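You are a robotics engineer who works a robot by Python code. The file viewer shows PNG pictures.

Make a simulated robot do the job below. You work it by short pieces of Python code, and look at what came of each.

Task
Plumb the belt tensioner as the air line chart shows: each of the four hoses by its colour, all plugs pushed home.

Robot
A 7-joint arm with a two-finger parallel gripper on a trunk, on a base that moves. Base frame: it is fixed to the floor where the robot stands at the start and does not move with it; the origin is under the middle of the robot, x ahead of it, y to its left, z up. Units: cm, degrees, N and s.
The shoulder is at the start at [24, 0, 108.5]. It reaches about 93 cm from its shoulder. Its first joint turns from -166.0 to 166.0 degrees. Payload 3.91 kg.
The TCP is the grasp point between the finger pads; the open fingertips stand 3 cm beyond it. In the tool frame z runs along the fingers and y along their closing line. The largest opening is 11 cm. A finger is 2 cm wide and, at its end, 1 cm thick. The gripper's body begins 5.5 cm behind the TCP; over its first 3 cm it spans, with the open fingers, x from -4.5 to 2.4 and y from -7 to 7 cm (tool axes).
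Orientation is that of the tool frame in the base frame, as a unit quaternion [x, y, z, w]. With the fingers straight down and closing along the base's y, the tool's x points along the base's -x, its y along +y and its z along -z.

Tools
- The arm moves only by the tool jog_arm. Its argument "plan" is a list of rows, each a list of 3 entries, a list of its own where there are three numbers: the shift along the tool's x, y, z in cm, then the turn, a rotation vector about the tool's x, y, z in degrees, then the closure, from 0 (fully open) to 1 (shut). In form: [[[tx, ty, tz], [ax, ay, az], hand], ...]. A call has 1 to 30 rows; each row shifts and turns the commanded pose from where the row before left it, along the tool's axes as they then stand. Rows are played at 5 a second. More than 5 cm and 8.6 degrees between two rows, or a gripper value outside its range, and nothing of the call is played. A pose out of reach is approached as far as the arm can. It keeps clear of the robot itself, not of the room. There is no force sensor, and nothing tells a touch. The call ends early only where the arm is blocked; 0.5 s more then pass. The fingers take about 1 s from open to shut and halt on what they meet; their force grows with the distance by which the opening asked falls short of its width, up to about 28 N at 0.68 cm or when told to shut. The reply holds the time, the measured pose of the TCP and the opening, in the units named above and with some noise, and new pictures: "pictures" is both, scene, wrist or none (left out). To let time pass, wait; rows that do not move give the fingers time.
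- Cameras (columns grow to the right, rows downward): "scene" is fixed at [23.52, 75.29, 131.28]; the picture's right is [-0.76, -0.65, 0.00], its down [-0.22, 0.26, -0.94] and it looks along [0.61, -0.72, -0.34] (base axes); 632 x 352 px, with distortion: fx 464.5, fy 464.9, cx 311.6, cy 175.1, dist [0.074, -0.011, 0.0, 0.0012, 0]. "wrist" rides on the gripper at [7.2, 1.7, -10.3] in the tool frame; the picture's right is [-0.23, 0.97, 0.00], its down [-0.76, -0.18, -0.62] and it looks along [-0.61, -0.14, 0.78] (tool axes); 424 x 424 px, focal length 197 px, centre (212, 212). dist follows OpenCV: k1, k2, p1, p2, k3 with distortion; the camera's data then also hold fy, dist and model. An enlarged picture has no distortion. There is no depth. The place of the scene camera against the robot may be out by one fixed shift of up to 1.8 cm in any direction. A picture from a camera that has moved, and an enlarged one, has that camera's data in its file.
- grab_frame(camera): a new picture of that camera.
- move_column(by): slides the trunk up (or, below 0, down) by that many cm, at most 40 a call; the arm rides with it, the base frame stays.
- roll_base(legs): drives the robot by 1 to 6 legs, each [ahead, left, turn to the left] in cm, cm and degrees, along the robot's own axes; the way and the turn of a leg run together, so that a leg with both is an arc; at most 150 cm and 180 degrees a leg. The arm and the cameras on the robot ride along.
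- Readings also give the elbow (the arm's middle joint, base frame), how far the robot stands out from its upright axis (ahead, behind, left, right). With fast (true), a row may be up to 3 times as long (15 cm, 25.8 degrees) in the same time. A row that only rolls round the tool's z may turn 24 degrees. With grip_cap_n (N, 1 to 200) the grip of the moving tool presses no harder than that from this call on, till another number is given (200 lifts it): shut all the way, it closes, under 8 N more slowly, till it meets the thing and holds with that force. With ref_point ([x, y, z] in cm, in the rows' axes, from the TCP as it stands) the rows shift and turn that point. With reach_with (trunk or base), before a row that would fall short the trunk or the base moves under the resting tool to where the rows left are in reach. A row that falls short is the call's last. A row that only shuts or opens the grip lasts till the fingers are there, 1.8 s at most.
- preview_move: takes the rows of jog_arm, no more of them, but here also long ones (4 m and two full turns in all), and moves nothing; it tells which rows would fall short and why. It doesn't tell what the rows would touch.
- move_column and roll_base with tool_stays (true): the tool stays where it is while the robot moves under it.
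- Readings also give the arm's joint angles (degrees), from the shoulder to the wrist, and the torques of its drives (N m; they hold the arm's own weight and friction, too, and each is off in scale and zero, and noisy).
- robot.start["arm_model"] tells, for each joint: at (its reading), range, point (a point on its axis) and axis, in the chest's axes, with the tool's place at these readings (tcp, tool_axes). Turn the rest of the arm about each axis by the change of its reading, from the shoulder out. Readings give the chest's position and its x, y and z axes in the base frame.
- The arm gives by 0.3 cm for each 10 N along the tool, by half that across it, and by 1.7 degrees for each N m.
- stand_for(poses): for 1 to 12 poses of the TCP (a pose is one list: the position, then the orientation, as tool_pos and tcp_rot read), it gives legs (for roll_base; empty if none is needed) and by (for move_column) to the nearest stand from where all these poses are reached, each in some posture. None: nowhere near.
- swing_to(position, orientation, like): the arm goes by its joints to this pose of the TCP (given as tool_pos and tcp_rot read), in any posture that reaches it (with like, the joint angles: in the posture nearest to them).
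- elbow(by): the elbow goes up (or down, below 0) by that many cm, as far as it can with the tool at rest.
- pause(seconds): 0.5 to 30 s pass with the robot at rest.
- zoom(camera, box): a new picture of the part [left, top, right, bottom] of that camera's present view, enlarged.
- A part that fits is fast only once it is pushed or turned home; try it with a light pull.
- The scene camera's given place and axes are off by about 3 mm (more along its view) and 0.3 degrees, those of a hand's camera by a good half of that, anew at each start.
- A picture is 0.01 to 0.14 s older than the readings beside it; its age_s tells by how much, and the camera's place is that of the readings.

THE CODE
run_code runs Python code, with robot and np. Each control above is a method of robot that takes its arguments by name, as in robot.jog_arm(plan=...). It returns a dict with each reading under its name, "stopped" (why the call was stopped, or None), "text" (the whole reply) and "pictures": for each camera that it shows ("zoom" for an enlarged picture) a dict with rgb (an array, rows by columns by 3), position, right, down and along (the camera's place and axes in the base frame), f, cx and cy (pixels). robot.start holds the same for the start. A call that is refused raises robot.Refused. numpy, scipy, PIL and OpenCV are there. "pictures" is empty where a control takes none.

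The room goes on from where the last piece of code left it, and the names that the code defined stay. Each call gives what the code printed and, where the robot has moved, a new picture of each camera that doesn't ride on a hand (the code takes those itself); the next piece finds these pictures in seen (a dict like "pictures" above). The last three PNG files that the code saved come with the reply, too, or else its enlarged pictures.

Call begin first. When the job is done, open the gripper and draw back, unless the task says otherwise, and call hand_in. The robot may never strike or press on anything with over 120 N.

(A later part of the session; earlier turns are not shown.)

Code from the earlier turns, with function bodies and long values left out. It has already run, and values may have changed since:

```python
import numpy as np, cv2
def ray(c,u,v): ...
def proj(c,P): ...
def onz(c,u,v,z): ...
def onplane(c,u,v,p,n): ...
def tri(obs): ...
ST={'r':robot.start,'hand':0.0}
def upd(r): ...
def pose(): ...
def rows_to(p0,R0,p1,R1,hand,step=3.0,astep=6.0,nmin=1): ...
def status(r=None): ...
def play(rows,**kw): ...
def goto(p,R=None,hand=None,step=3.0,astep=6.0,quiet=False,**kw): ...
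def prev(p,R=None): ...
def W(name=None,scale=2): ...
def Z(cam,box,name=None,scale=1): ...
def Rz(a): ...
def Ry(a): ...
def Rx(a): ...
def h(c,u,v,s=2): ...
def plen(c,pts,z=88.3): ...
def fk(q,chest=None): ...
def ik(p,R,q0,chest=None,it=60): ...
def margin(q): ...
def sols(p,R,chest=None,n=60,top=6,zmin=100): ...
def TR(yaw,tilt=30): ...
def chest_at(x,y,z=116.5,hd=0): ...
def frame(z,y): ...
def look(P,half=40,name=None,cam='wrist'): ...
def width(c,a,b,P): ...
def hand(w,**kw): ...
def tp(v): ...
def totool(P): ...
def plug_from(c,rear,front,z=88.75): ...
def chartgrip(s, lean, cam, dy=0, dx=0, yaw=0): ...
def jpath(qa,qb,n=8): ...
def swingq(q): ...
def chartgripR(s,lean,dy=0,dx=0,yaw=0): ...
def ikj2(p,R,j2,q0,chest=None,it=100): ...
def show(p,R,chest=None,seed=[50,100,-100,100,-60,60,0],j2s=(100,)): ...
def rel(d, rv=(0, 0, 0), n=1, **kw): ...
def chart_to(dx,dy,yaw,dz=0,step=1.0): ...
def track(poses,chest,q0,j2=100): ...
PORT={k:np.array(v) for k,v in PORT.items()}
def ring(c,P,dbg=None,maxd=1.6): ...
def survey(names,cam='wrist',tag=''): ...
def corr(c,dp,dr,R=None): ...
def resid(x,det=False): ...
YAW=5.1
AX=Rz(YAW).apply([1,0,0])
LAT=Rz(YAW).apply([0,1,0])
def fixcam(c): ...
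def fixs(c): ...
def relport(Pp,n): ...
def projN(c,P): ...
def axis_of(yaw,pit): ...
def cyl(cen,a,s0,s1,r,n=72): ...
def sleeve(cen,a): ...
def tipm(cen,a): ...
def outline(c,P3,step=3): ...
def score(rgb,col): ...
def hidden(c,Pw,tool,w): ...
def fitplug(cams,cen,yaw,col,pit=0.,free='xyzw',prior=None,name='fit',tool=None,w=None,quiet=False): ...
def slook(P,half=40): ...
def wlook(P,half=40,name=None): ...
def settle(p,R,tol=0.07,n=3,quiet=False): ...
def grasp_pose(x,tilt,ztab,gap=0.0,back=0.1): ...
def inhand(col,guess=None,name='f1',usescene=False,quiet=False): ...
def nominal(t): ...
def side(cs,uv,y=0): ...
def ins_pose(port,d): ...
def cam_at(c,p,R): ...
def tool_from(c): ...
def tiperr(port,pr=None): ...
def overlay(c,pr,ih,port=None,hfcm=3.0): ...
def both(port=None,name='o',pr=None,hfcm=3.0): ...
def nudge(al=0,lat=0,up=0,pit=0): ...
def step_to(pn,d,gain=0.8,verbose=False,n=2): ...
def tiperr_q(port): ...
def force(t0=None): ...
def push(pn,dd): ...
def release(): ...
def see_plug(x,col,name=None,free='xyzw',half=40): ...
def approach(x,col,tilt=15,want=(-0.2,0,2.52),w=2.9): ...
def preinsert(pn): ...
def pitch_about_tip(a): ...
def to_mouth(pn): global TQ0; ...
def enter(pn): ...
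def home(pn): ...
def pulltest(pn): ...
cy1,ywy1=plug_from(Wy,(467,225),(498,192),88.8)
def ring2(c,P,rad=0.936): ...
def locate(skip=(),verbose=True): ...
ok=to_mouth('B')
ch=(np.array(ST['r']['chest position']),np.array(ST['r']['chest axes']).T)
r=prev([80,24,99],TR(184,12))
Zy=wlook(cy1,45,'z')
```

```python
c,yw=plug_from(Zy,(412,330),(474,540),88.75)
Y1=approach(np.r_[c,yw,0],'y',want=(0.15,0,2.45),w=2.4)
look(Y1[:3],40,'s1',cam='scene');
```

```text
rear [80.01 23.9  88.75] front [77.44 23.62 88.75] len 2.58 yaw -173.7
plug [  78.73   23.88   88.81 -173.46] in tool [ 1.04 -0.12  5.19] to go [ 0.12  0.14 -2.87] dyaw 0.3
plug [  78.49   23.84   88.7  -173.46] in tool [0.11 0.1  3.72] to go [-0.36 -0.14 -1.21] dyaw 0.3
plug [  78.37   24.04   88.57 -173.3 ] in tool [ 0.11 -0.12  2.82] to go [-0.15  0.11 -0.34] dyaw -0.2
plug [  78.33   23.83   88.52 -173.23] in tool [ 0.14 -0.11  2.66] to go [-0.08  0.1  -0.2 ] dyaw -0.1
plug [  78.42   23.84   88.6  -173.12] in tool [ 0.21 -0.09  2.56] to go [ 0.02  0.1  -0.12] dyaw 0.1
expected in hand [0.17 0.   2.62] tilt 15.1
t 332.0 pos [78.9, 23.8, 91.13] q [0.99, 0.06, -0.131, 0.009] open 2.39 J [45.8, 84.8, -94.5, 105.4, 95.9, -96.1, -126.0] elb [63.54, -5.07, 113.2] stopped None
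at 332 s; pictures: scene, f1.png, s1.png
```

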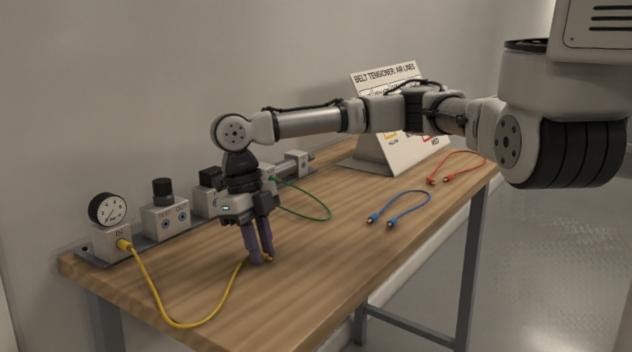

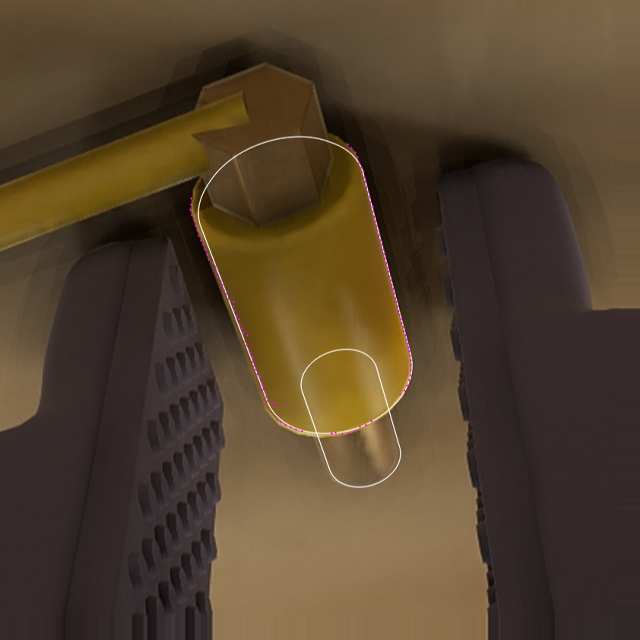

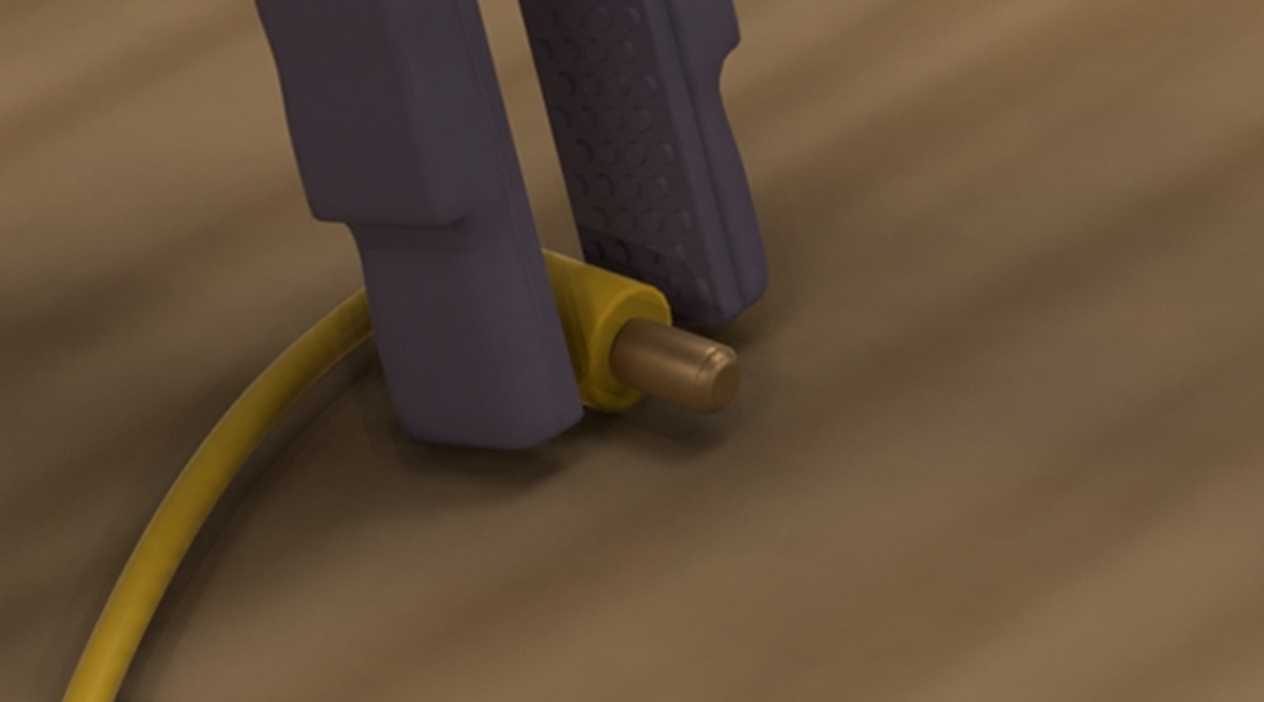

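```python
print(ST['r']['joint torques'])
status(rel([0,0,0.3]));print(ST['r']['joint torques'])
status(rel(-0.5*axis_of(Y1[3],0),n=2));upd(robot.pause(seconds=0.5))
Y1[2]=88.76
Y1=see_plug(Y1,'y','f1',free='xyw');print(Y1,totool(Y1[:3]))
look(Y1[:3],40,'s1',cam='scene');
```

```text
[-2.38, 12.2, 5.17, 0.74, 0.34, 1.27, 0.03]
t 332.6 pos [78.93, 24.0, 91.05] q [0.99, 0.06, -0.131, 0.008] open 2.4 J [45.7, 84.7, -94.4, 105.5, 96.0, -96.1, -125.8] elb [63.54, -5.07, 113.2] stopped None
[-0.34, 14.13, 6.69, 1.5, 0.83, -0.04, 0.07]
t 333.3 pos [79.26, 24.02, 91.06] q [0.989, 0.058, -0.134, 0.008] open 2.39 J [45.3, 84.6, -94.4, 104.6, 96.3, -96.3, -126.1] elb [63.85, -4.84, 113.08] stopped None
[  78.86   23.83   88.76 -173.04    0.  ] [0.2  0.14 2.33]
at 334 s; pictures: scene, f1.png, s1.png
```

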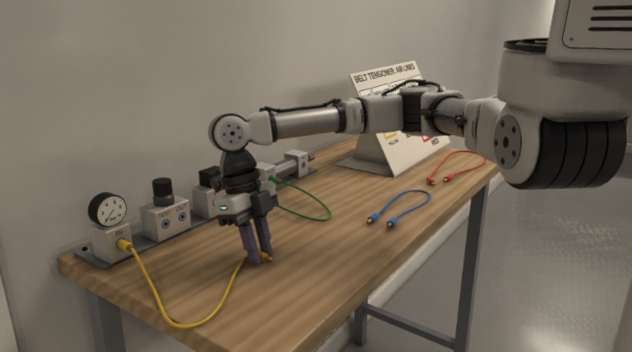

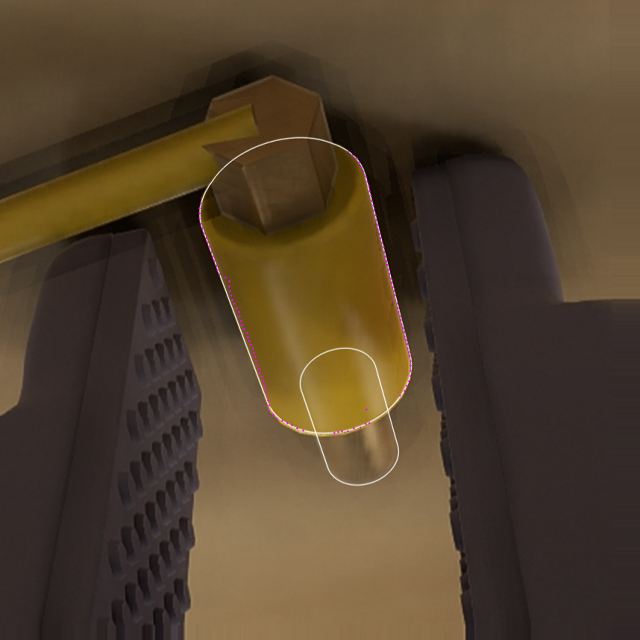

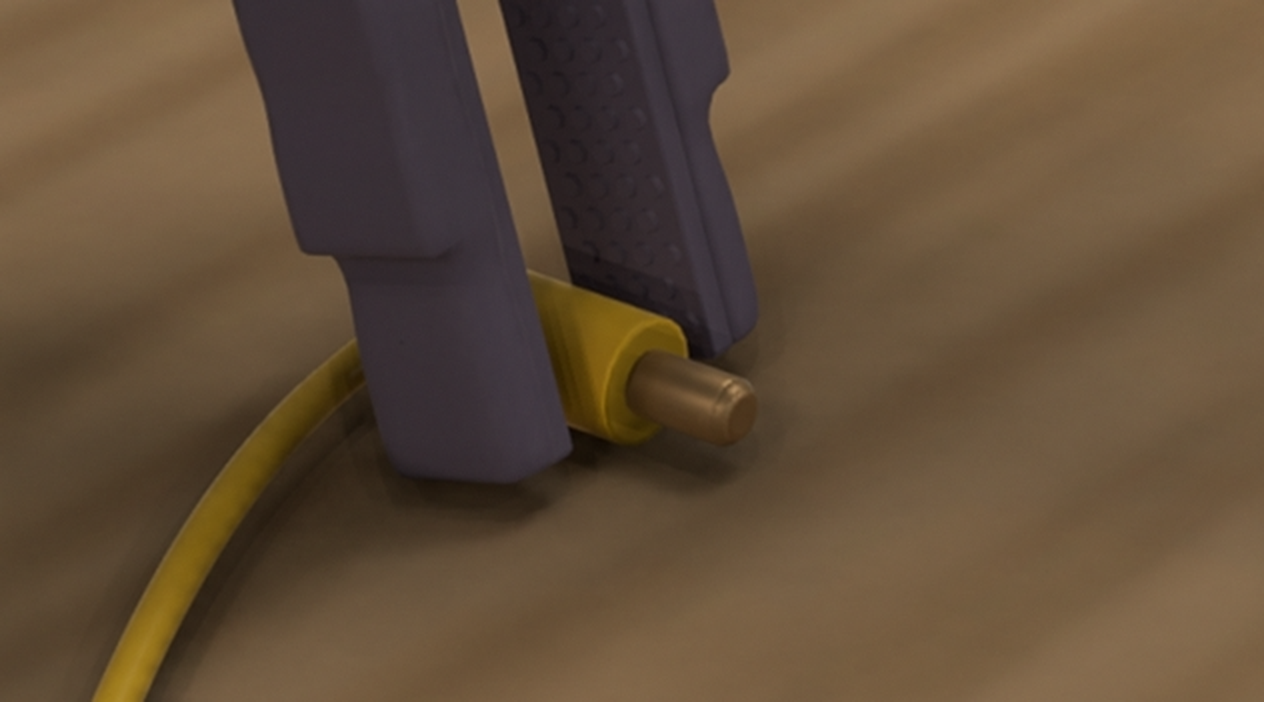

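```python
R=pose()[1]
status(rel(np.array([0,0,0.15])-0.38*axis_of(Y1[3],0)+R.apply([0,0.1,0]),n=2));upd(robot.pause(seconds=0.5));print(ST['r']['joint torques'])
Y1=see_plug(Y1,'y','f1',free='xyw');print(Y1,totool(Y1[:3]))
```

```text
t 334.6 pos [79.87, 24.14, 91.23] q [0.989, 0.059, -0.132, 0.006] open 2.37 J [44.8, 84.6, -94.1, 103.6, 96.1, -96.4, -126.9] elb [64.06, -4.76, 113.27] stopped None
[-0.02, 16.83, 8.35, 0.53, 0.26, -0.23, 0.06]
[  78.65   23.84   88.76 -173.56    0.  ] [-0.54  0.13  2.7 ]
at 335 s; pictures: scene, f1.png
```

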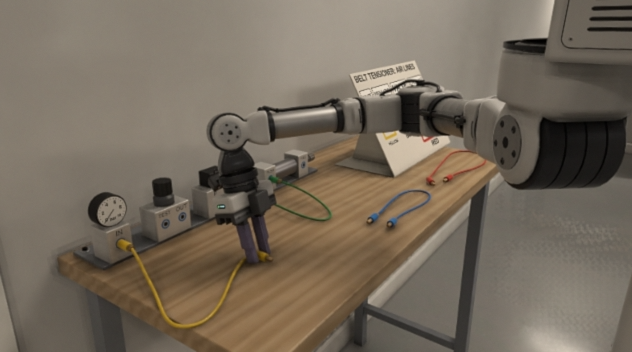

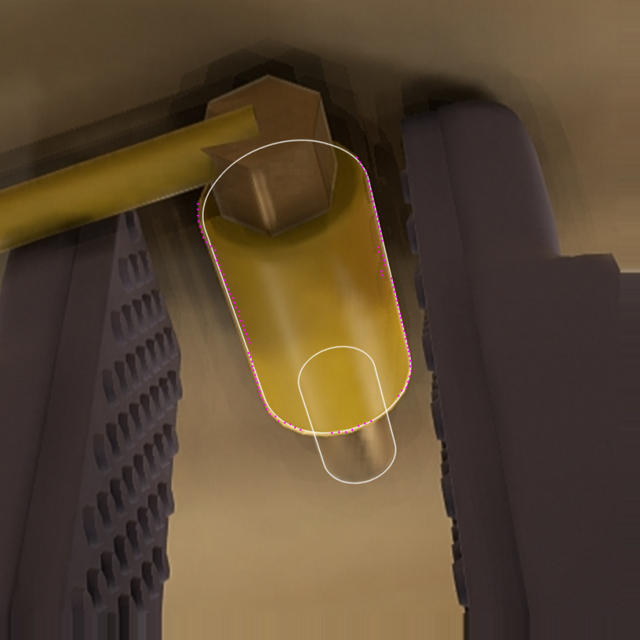

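```python
R=pose()[1]
status(rel(0.22*axis_of(Y1[3],0)+R.apply([0,0.08,0]),n=2));upd(robot.pause(seconds=0.5))
Y1=see_plug(Y1,'y',None,free='xyw');c=totool(Y1[:3]);print(c);c[1]=0
ST['ih']=(c,nominal(15)[1])
status(hand(0))
status(rel([0,0,3],n=2));upd(robot.pause(seconds=0.5))
both(None,'o0',pr=pose())
look([80,32,92],100,'s1',cam='scene');
```

```text
t 335.8 pos [79.49, 24.09, 91.08] q [0.989, 0.059, -0.132, 0.007] open 2.37 J [45.3, 84.6, -94.1, 104.2, 96.0, -96.3, -126.6] elb [63.96, -4.66, 113.07] stopped None
[-0.12  0.1   2.43]
t 337.1 pos [79.49, 24.1, 91.07] q [0.989, 0.059, -0.132, 0.007] open 1.37 J [45.2, 84.6, -94.1, 104.2, 96.0, -96.3, -126.6] elb [63.96, -4.66, 113.07] stopped None
t 337.9 pos [79.58, 24.03, 94.28] q [0.989, 0.059, -0.132, 0.007] open 1.37 J [45.2, 86.5, -91.6, 104.5, 98.6, -98.2, -126.2] elb [64.1, -4.73, 114.48] stopped None
at 338 s; pictures: scene, o0.png, s1.png
```

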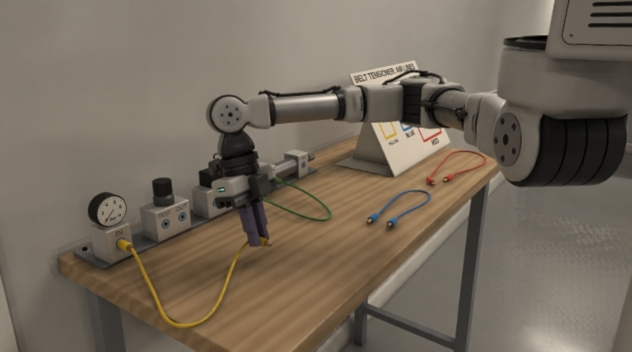

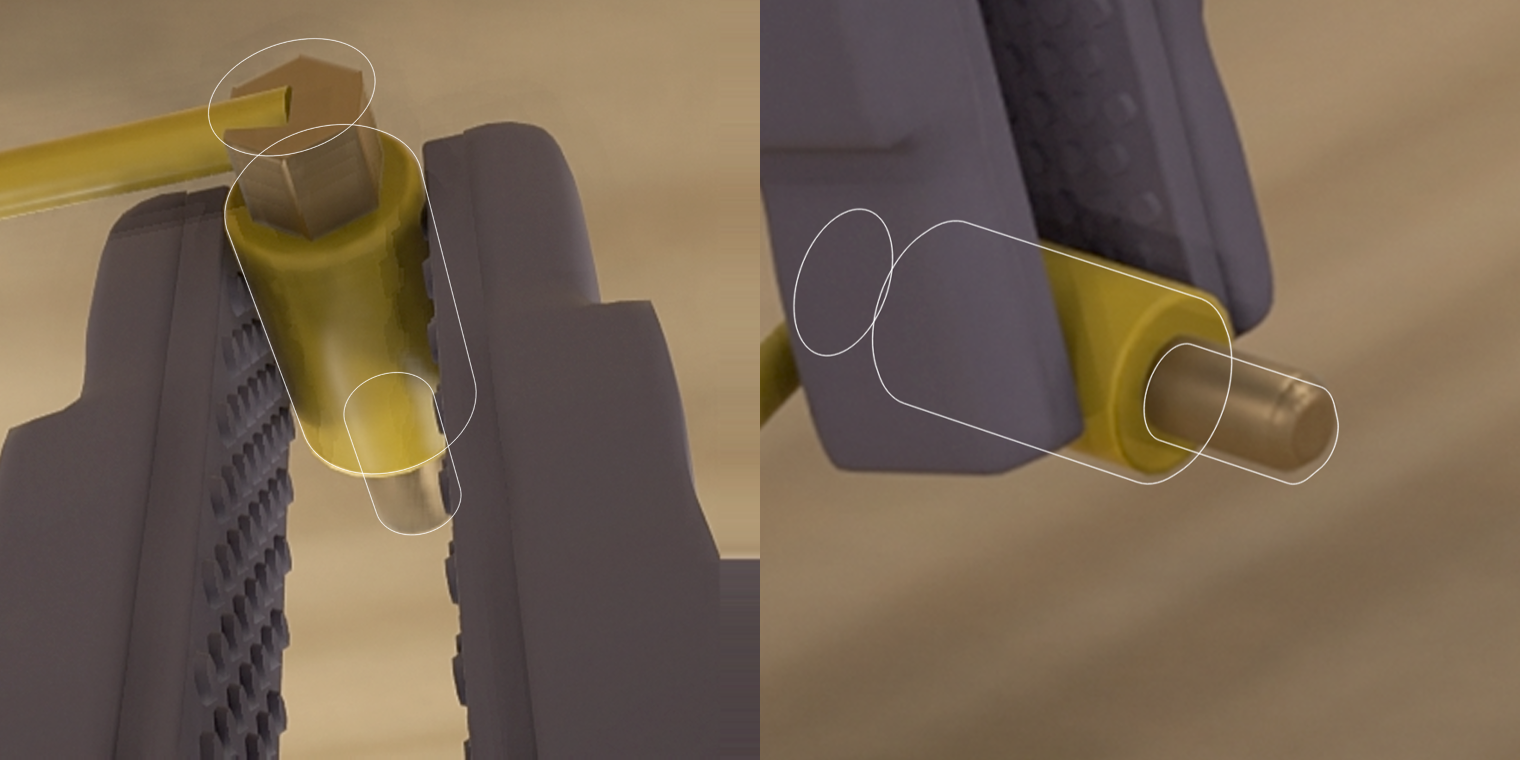

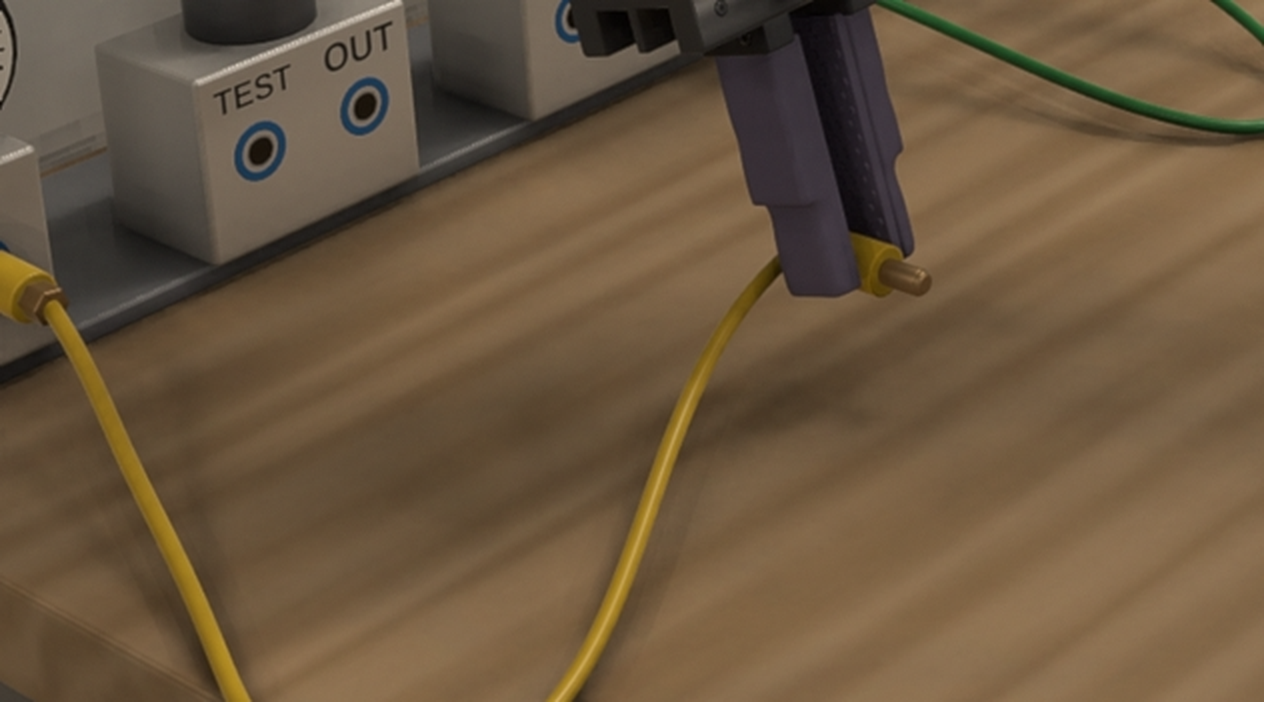

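```python
r=prev([73,37,113],TR(187,0))
goto([77,28,104],TR(187,5),step=2)
goto([72.5,37,113],TR(187,0),step=2)
look([78,37,101],120,'s1',cam='scene');W('w');
```

```text
every row is in reach
t 340.1 pos [76.92, 27.93, 103.69] q [0.997, 0.059, -0.047, 0.001] open 1.37 J [44.7, 94.0, -81.5, 114.7, 102.1, -98.1, -115.1] elb [63.83, -4.62, 120.11] stopped None
t 342.0 pos [72.6, 37.07, 113.14] q [0.998, 0.062, 0.0, 0.0] open 1.37 J [33.1, 103.9, -72.2, 114.7, 110.3, -99.9, -101.1] elb [66.84, 2.06, 126.65] stopped None
at 344 s; pictures: scene, s1.png, w.png
```

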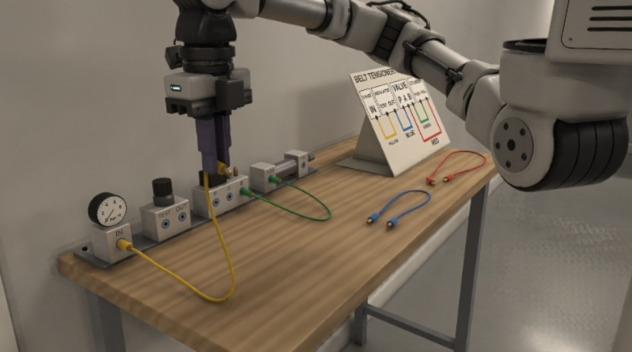

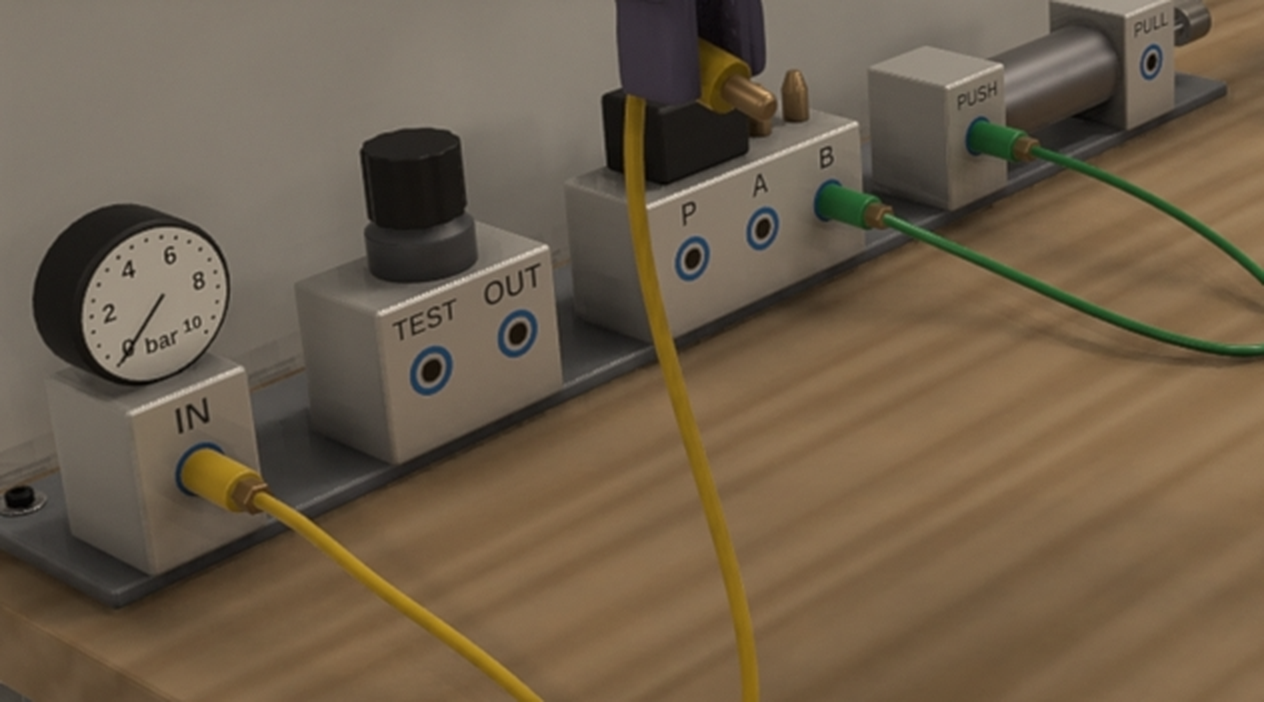

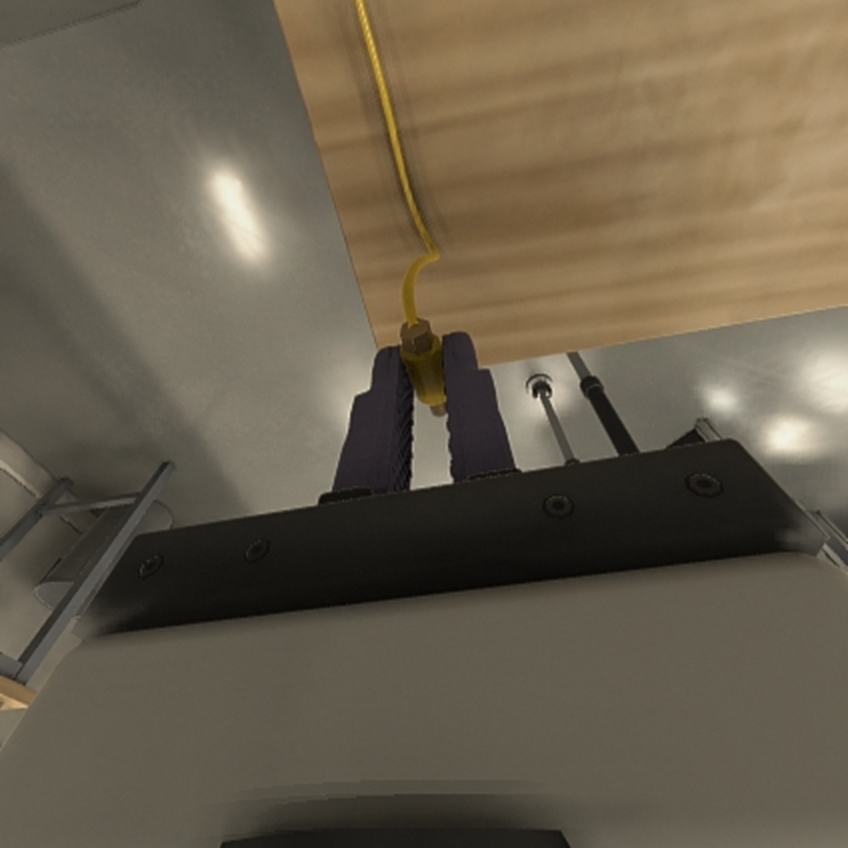

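```python
goto([74,39,113],TR(115,0),astep=7)
goto([75.5,38.5,113],TR(50,0),astep=7)
look([78,37,101],120,'s0',cam='scene')
goto([78,36,111],TR(10,5),astep=7)
goto([86,31,101],TR(YAW,15),step=1.5)
look([82,35,95],110,'s1',cam='scene')
preinsert('TEST')
```

```text
t 346.4 pos [73.84, 39.08, 113.05] q [0.843, -0.537, 0.002, 0.002] open 1.37 J [31.0, 110.0, -77.8, 110.9, 112.9, -93.9, -31.7] elb [66.49, 4.03, 129.73] stopped None
t 348.8 pos [75.49, 38.35, 112.88] q [-0.422, 0.907, 0.0, 0.001] open 1.37 J [31.9, 110.5, -79.2, 109.0, 112.8, -92.8, 30.2] elb [66.52, 3.21, 130.11] stopped None
t 350.4 pos [78.12, 36.08, 111.03] q [-0.087, 0.995, 0.003, 0.045] open 1.37 J [35.4, 107.5, -79.6, 111.2, 105.3, -91.0, 68.3] elb [65.83, 1.16, 128.14] stopped None
t 353.0 pos [85.78, 31.09, 101.0] q [-0.048, 0.99, 0.006, 0.129] open 1.37 J [40.5, 99.8, -91.1, 110.8, 85.2, -79.5, 66.6] elb [65.41, -1.98, 123.15] stopped None
t 355.5 pos [92.39, 30.42, 94.5] q [-0.042, 0.991, 0.001, 0.13] open 1.37 J [35.4, 94.7, -97.9, 97.6, 80.4, -74.1, 59.9] elb [67.26, 0.14, 119.45] stopped None
rings [('TEST', 54), ('IN', 41), ('P', 'full'), ('A', 'full')] res/sigma [-0.3  1.3  0.2 -0.3  0.3 -0.6 -0.3  0.1] vis-read [-0.03 -0.07 -0.06]
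  tip rel port: along -1.75 lat -0.10 up -0.03 | yaw -0.1 pitch -0.1
aim -1.10  tip rel port: along -1.08 lat 0.06 up -0.05 | yaw -0.1 pitch -0.1
at 357 s; pictures: scene, s0.png, s1.png, o.png
```

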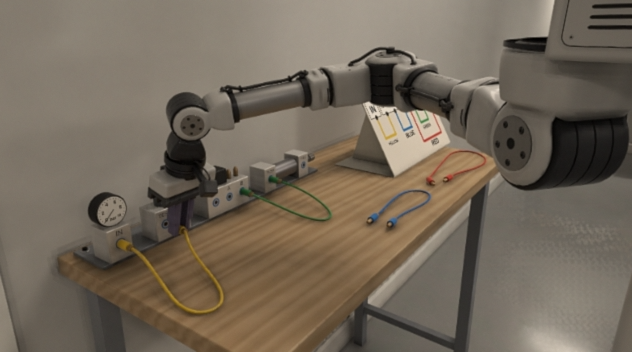

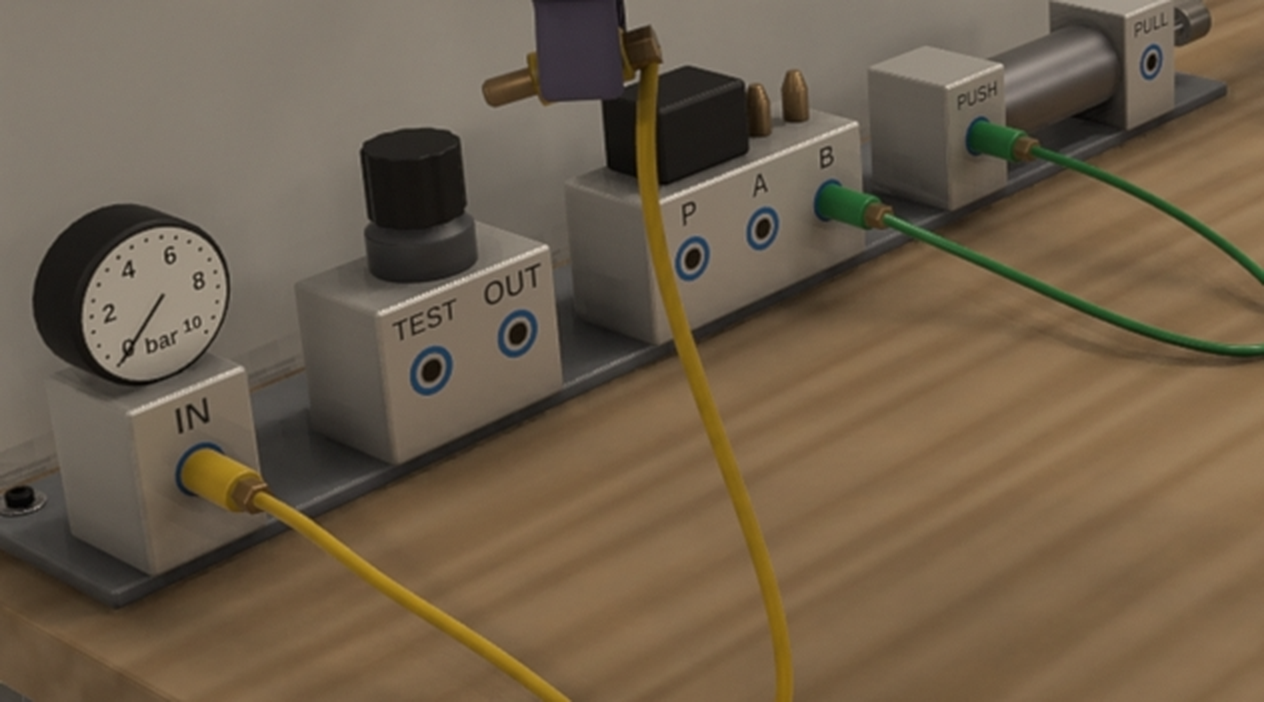

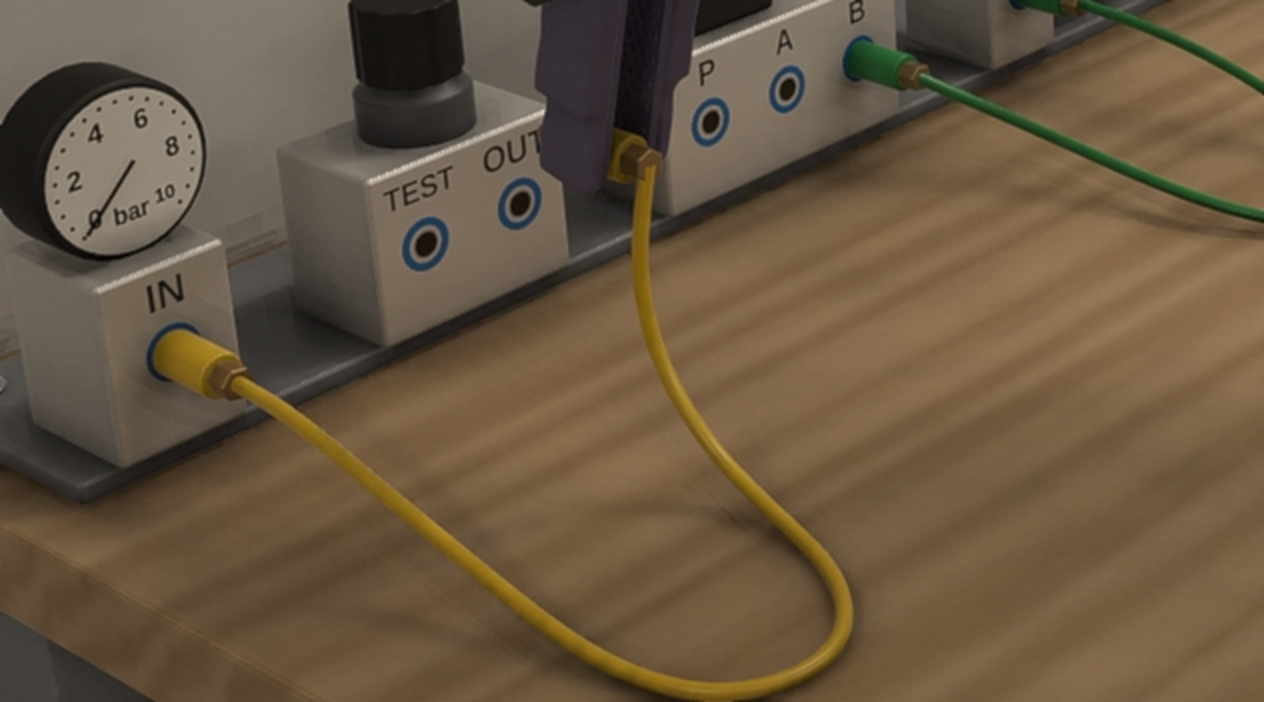

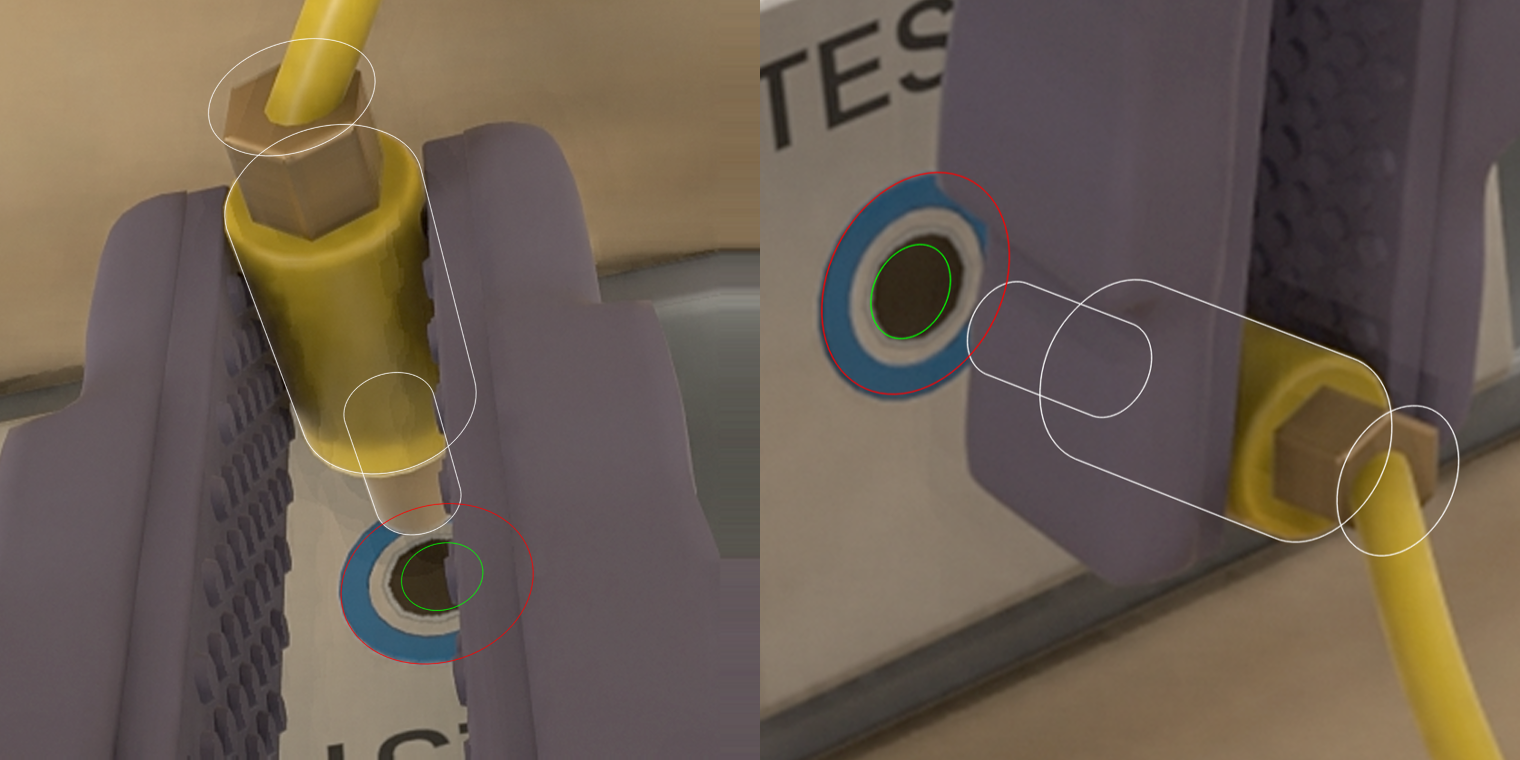

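```python
nudge(0,-0.015,0.02)
if to_mouth('TEST') and enter('TEST'):
    e1,F=home('TEST');both(PORT['TEST'],'o0')
    e2,F=pulltest('TEST')
both(PORT['TEST']);
```

```text
tip rel port: along -1.08 lat 0.05 up -0.03 | yaw -0.1 pitch -0.1
aim -0.80  tip rel port: along -0.81 lat -0.05 up 0.07 | yaw -0.1 pitch -0.0
aim -0.50  tip rel port: along -0.48 lat -0.02 up 0.07 | yaw -0.1 pitch -0.0
aim -0.25  tip rel port: along -0.27 lat -0.08 up -0.04 | yaw -0.1 pitch -0.0
aim -0.23  tip rel port: along -0.25 lat 0.07 up -0.04 | yaw -0.1 pitch 0.0
aim -0.21  tip rel port: along -0.19 lat -0.02 up 0.05 | yaw -0.1 pitch -0.0
aim 0.10  tip rel port: along 0.08 lat 0.04 up 0.05 | yaw -0.1 pitch 0.0
    F [-0.01 -0.15  0.27]
aim 0.40  tip rel port: along 0.39 lat -0.01 up -0.02 | yaw -0.3 pitch -0.2
    F [2.68 1.65 0.48]
aim 0.70  tip rel port: along 0.64 lat 0.00 up -0.02 | yaw -0.3 pitch -0.2
    F [3.78 1.83 0.66]
cmd +0.30  tip rel port: along 0.83 lat 0.01 up -0.03 | yaw -0.4 pitch -0.4
    F [7.12 2.56 0.55]
cmd +0.30  tip rel port: along 0.93 lat 0.01 up -0.02 | yaw -0.4 pitch -0.8
    F [11.03  2.91  0.35]
cmd +0.30  tip rel port: along 1.03 lat 0.02 up -0.01 | yaw -0.3 pitch -1.1
    F [15.68  4.74  0.44]
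cmd +0.20  tip rel port: along 1.43 lat 0.01 up -0.02 | yaw -0.3 pitch -0.8
    F [11.61  2.97  0.94]
cmd +0.20  tip rel port: along 1.41 lat 0.01 up -0.02 | yaw -0.2 pitch -1.1
    F [17.48  4.91  0.89]
cmd +0.20  tip rel port: along 1.41 lat 0.01 up -0.03 | yaw -0.2 pitch -1.3
    F [21.25  5.03  0.79]
cmd -0.30  tip rel port: along 1.44 lat 0.01 up -0.03 | yaw -0.3 pitch -1.0
    F [15.53  3.79  0.84]
cmd -0.30  tip rel port: along 1.44 lat 0.02 up -0.02 | yaw -0.2 pitch -0.3
    F [5.96 1.9  1.07]
cmd -0.20  tip rel port: along 1.40 lat 0.03 up 0.01 | yaw -0.2 pitch -0.2
    F [2.76 1.35 2.56]
cmd -0.20  tip rel port: along 1.42 lat 0.01 up 0.00 | yaw -0.2 pitch 0.3
    F [-3.08  0.99  0.53]
cmd -0.20  tip rel port: along 1.45 lat -0.00 up -0.02 | yaw -0.3 pitch 0.5
    F [-7.47  0.38  0.71]
at 379 s; pictures: scene, o0.png, o.png
```

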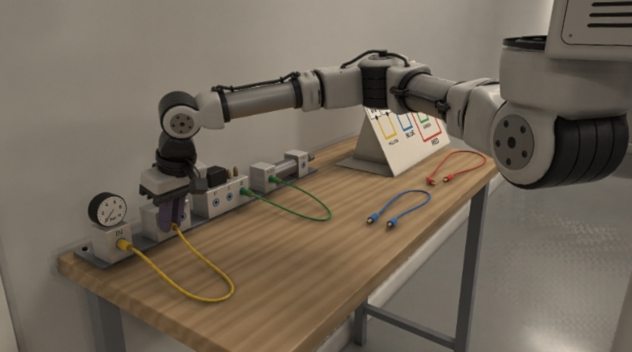

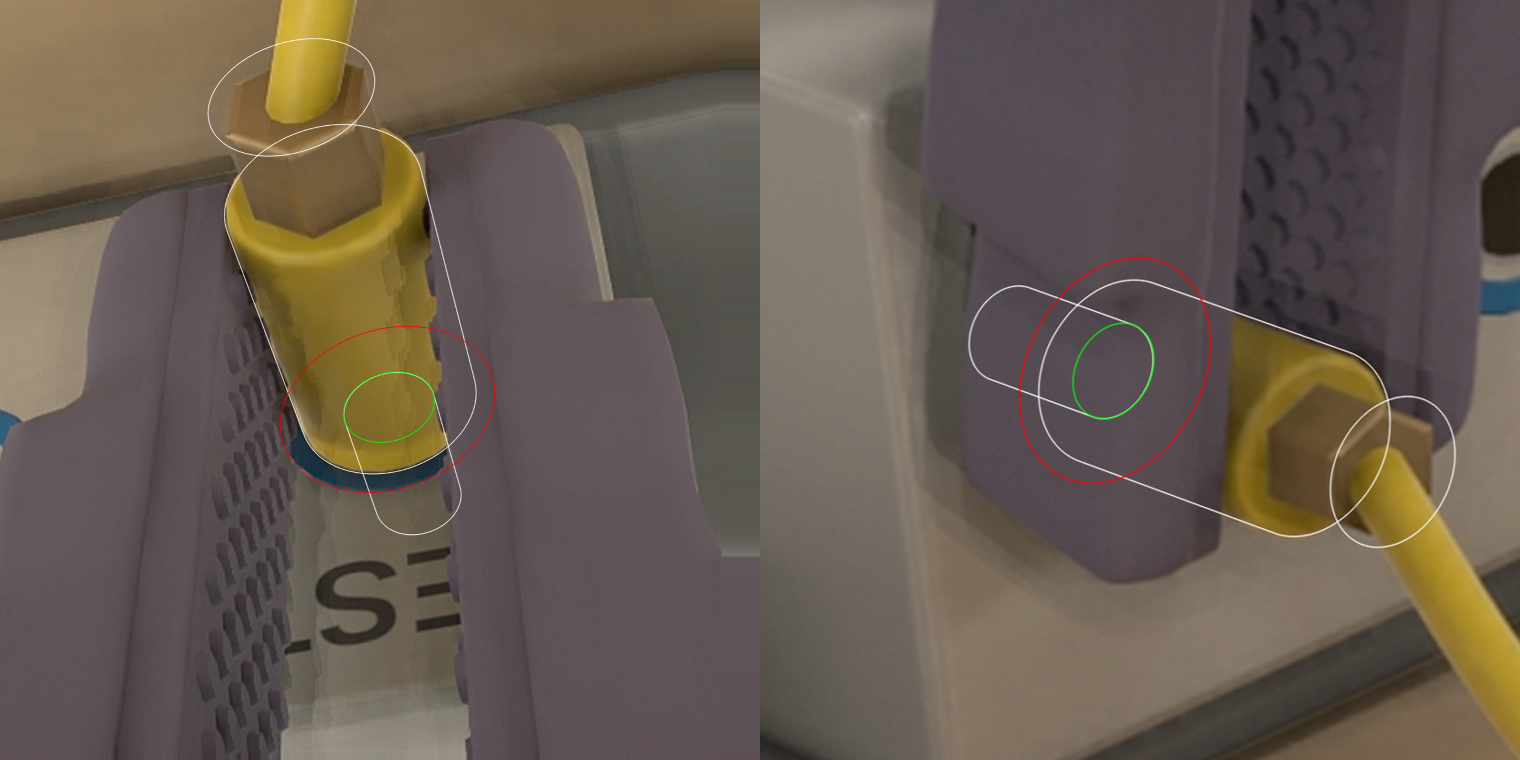

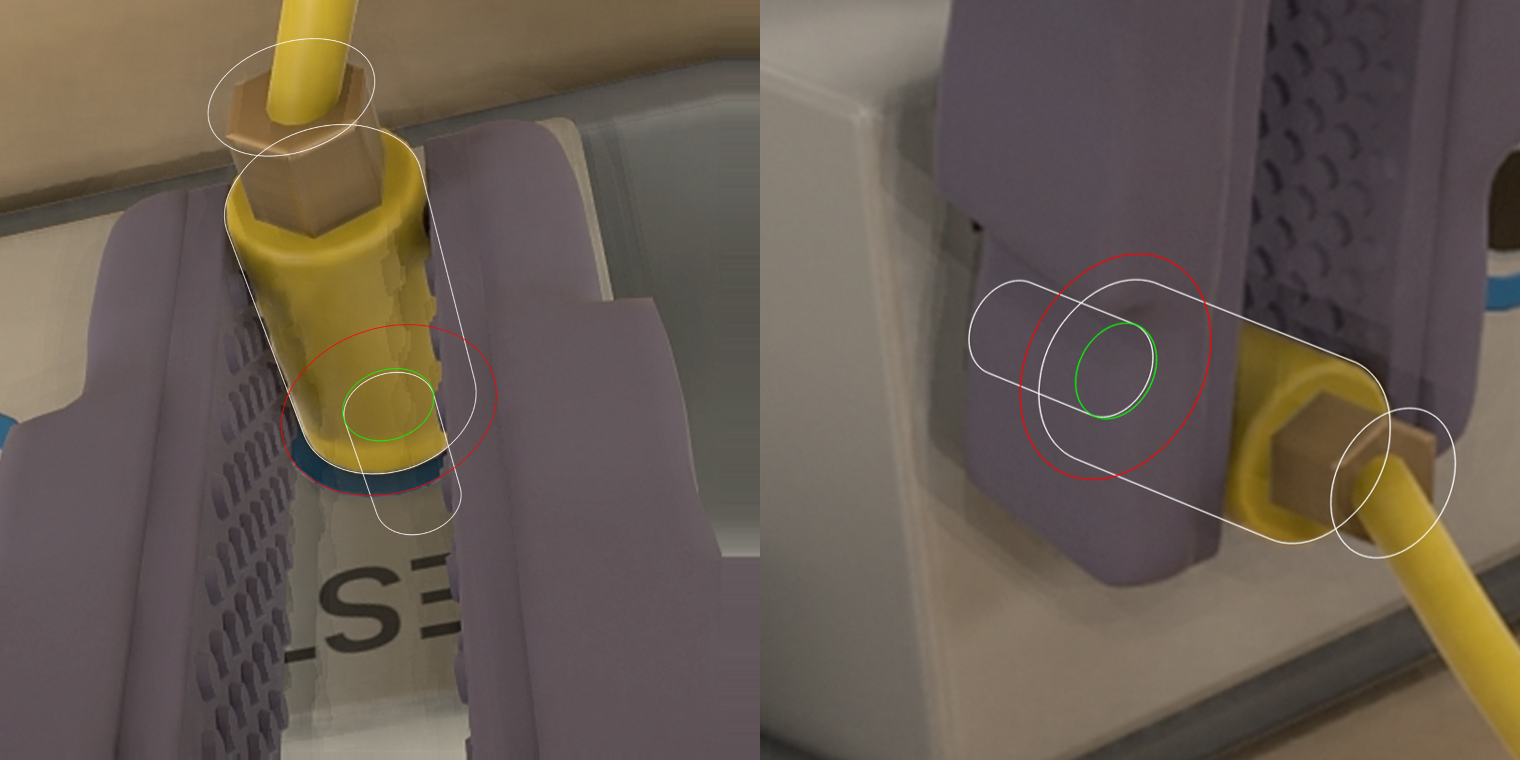

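```python
rel(0.22*AX);release();PLUGGED=['PUSH','IN','B','TEST']
goto([82,15,105],TR(50,10),astep=8)
look(PORT['TEST']-1.5*AX+4*LAT,50,'s1',cam='scene')
r=prev([71,-7,100],TR(100,10))
if 'every row' in r['text']: goto([71,-7,100],TR(100,10),astep=8)
Zb=wlook([70.5,-4.5,88.75],60,'z');Wb=fixcam(W('w'))
```

```text
t 381.7 pos [91.65, 30.59, 100.25] q [-0.042, 0.99, 0.004, 0.134] open 2.87 J [36.6, 98.8, -92.5, 99.3, 85.0, -78.3, 59.7] elb [67.0, -0.43, 122.2] stopped None
t 383.6 pos [82.11, 14.95, 105.16] q [-0.424, 0.901, 0.038, 0.076] open 2.87 J [65.6, 97.7, -82.3, 114.0, 100.5, -84.0, -0.6] elb [53.92, -12.77, 122.32] stopped None
every row is in reach
t 385.9 pos [70.82, -7.02, 99.88] q [0.76, -0.644, -0.068, -0.058] open 2.87 J [95.4, 87.6, -83.6, 112.6, 100.6, -95.2, -80.9] elb [36.5, -18.13, 115.99] stopped None
at 386 s; pictures: scene, s1.png, z.png, w.png
```

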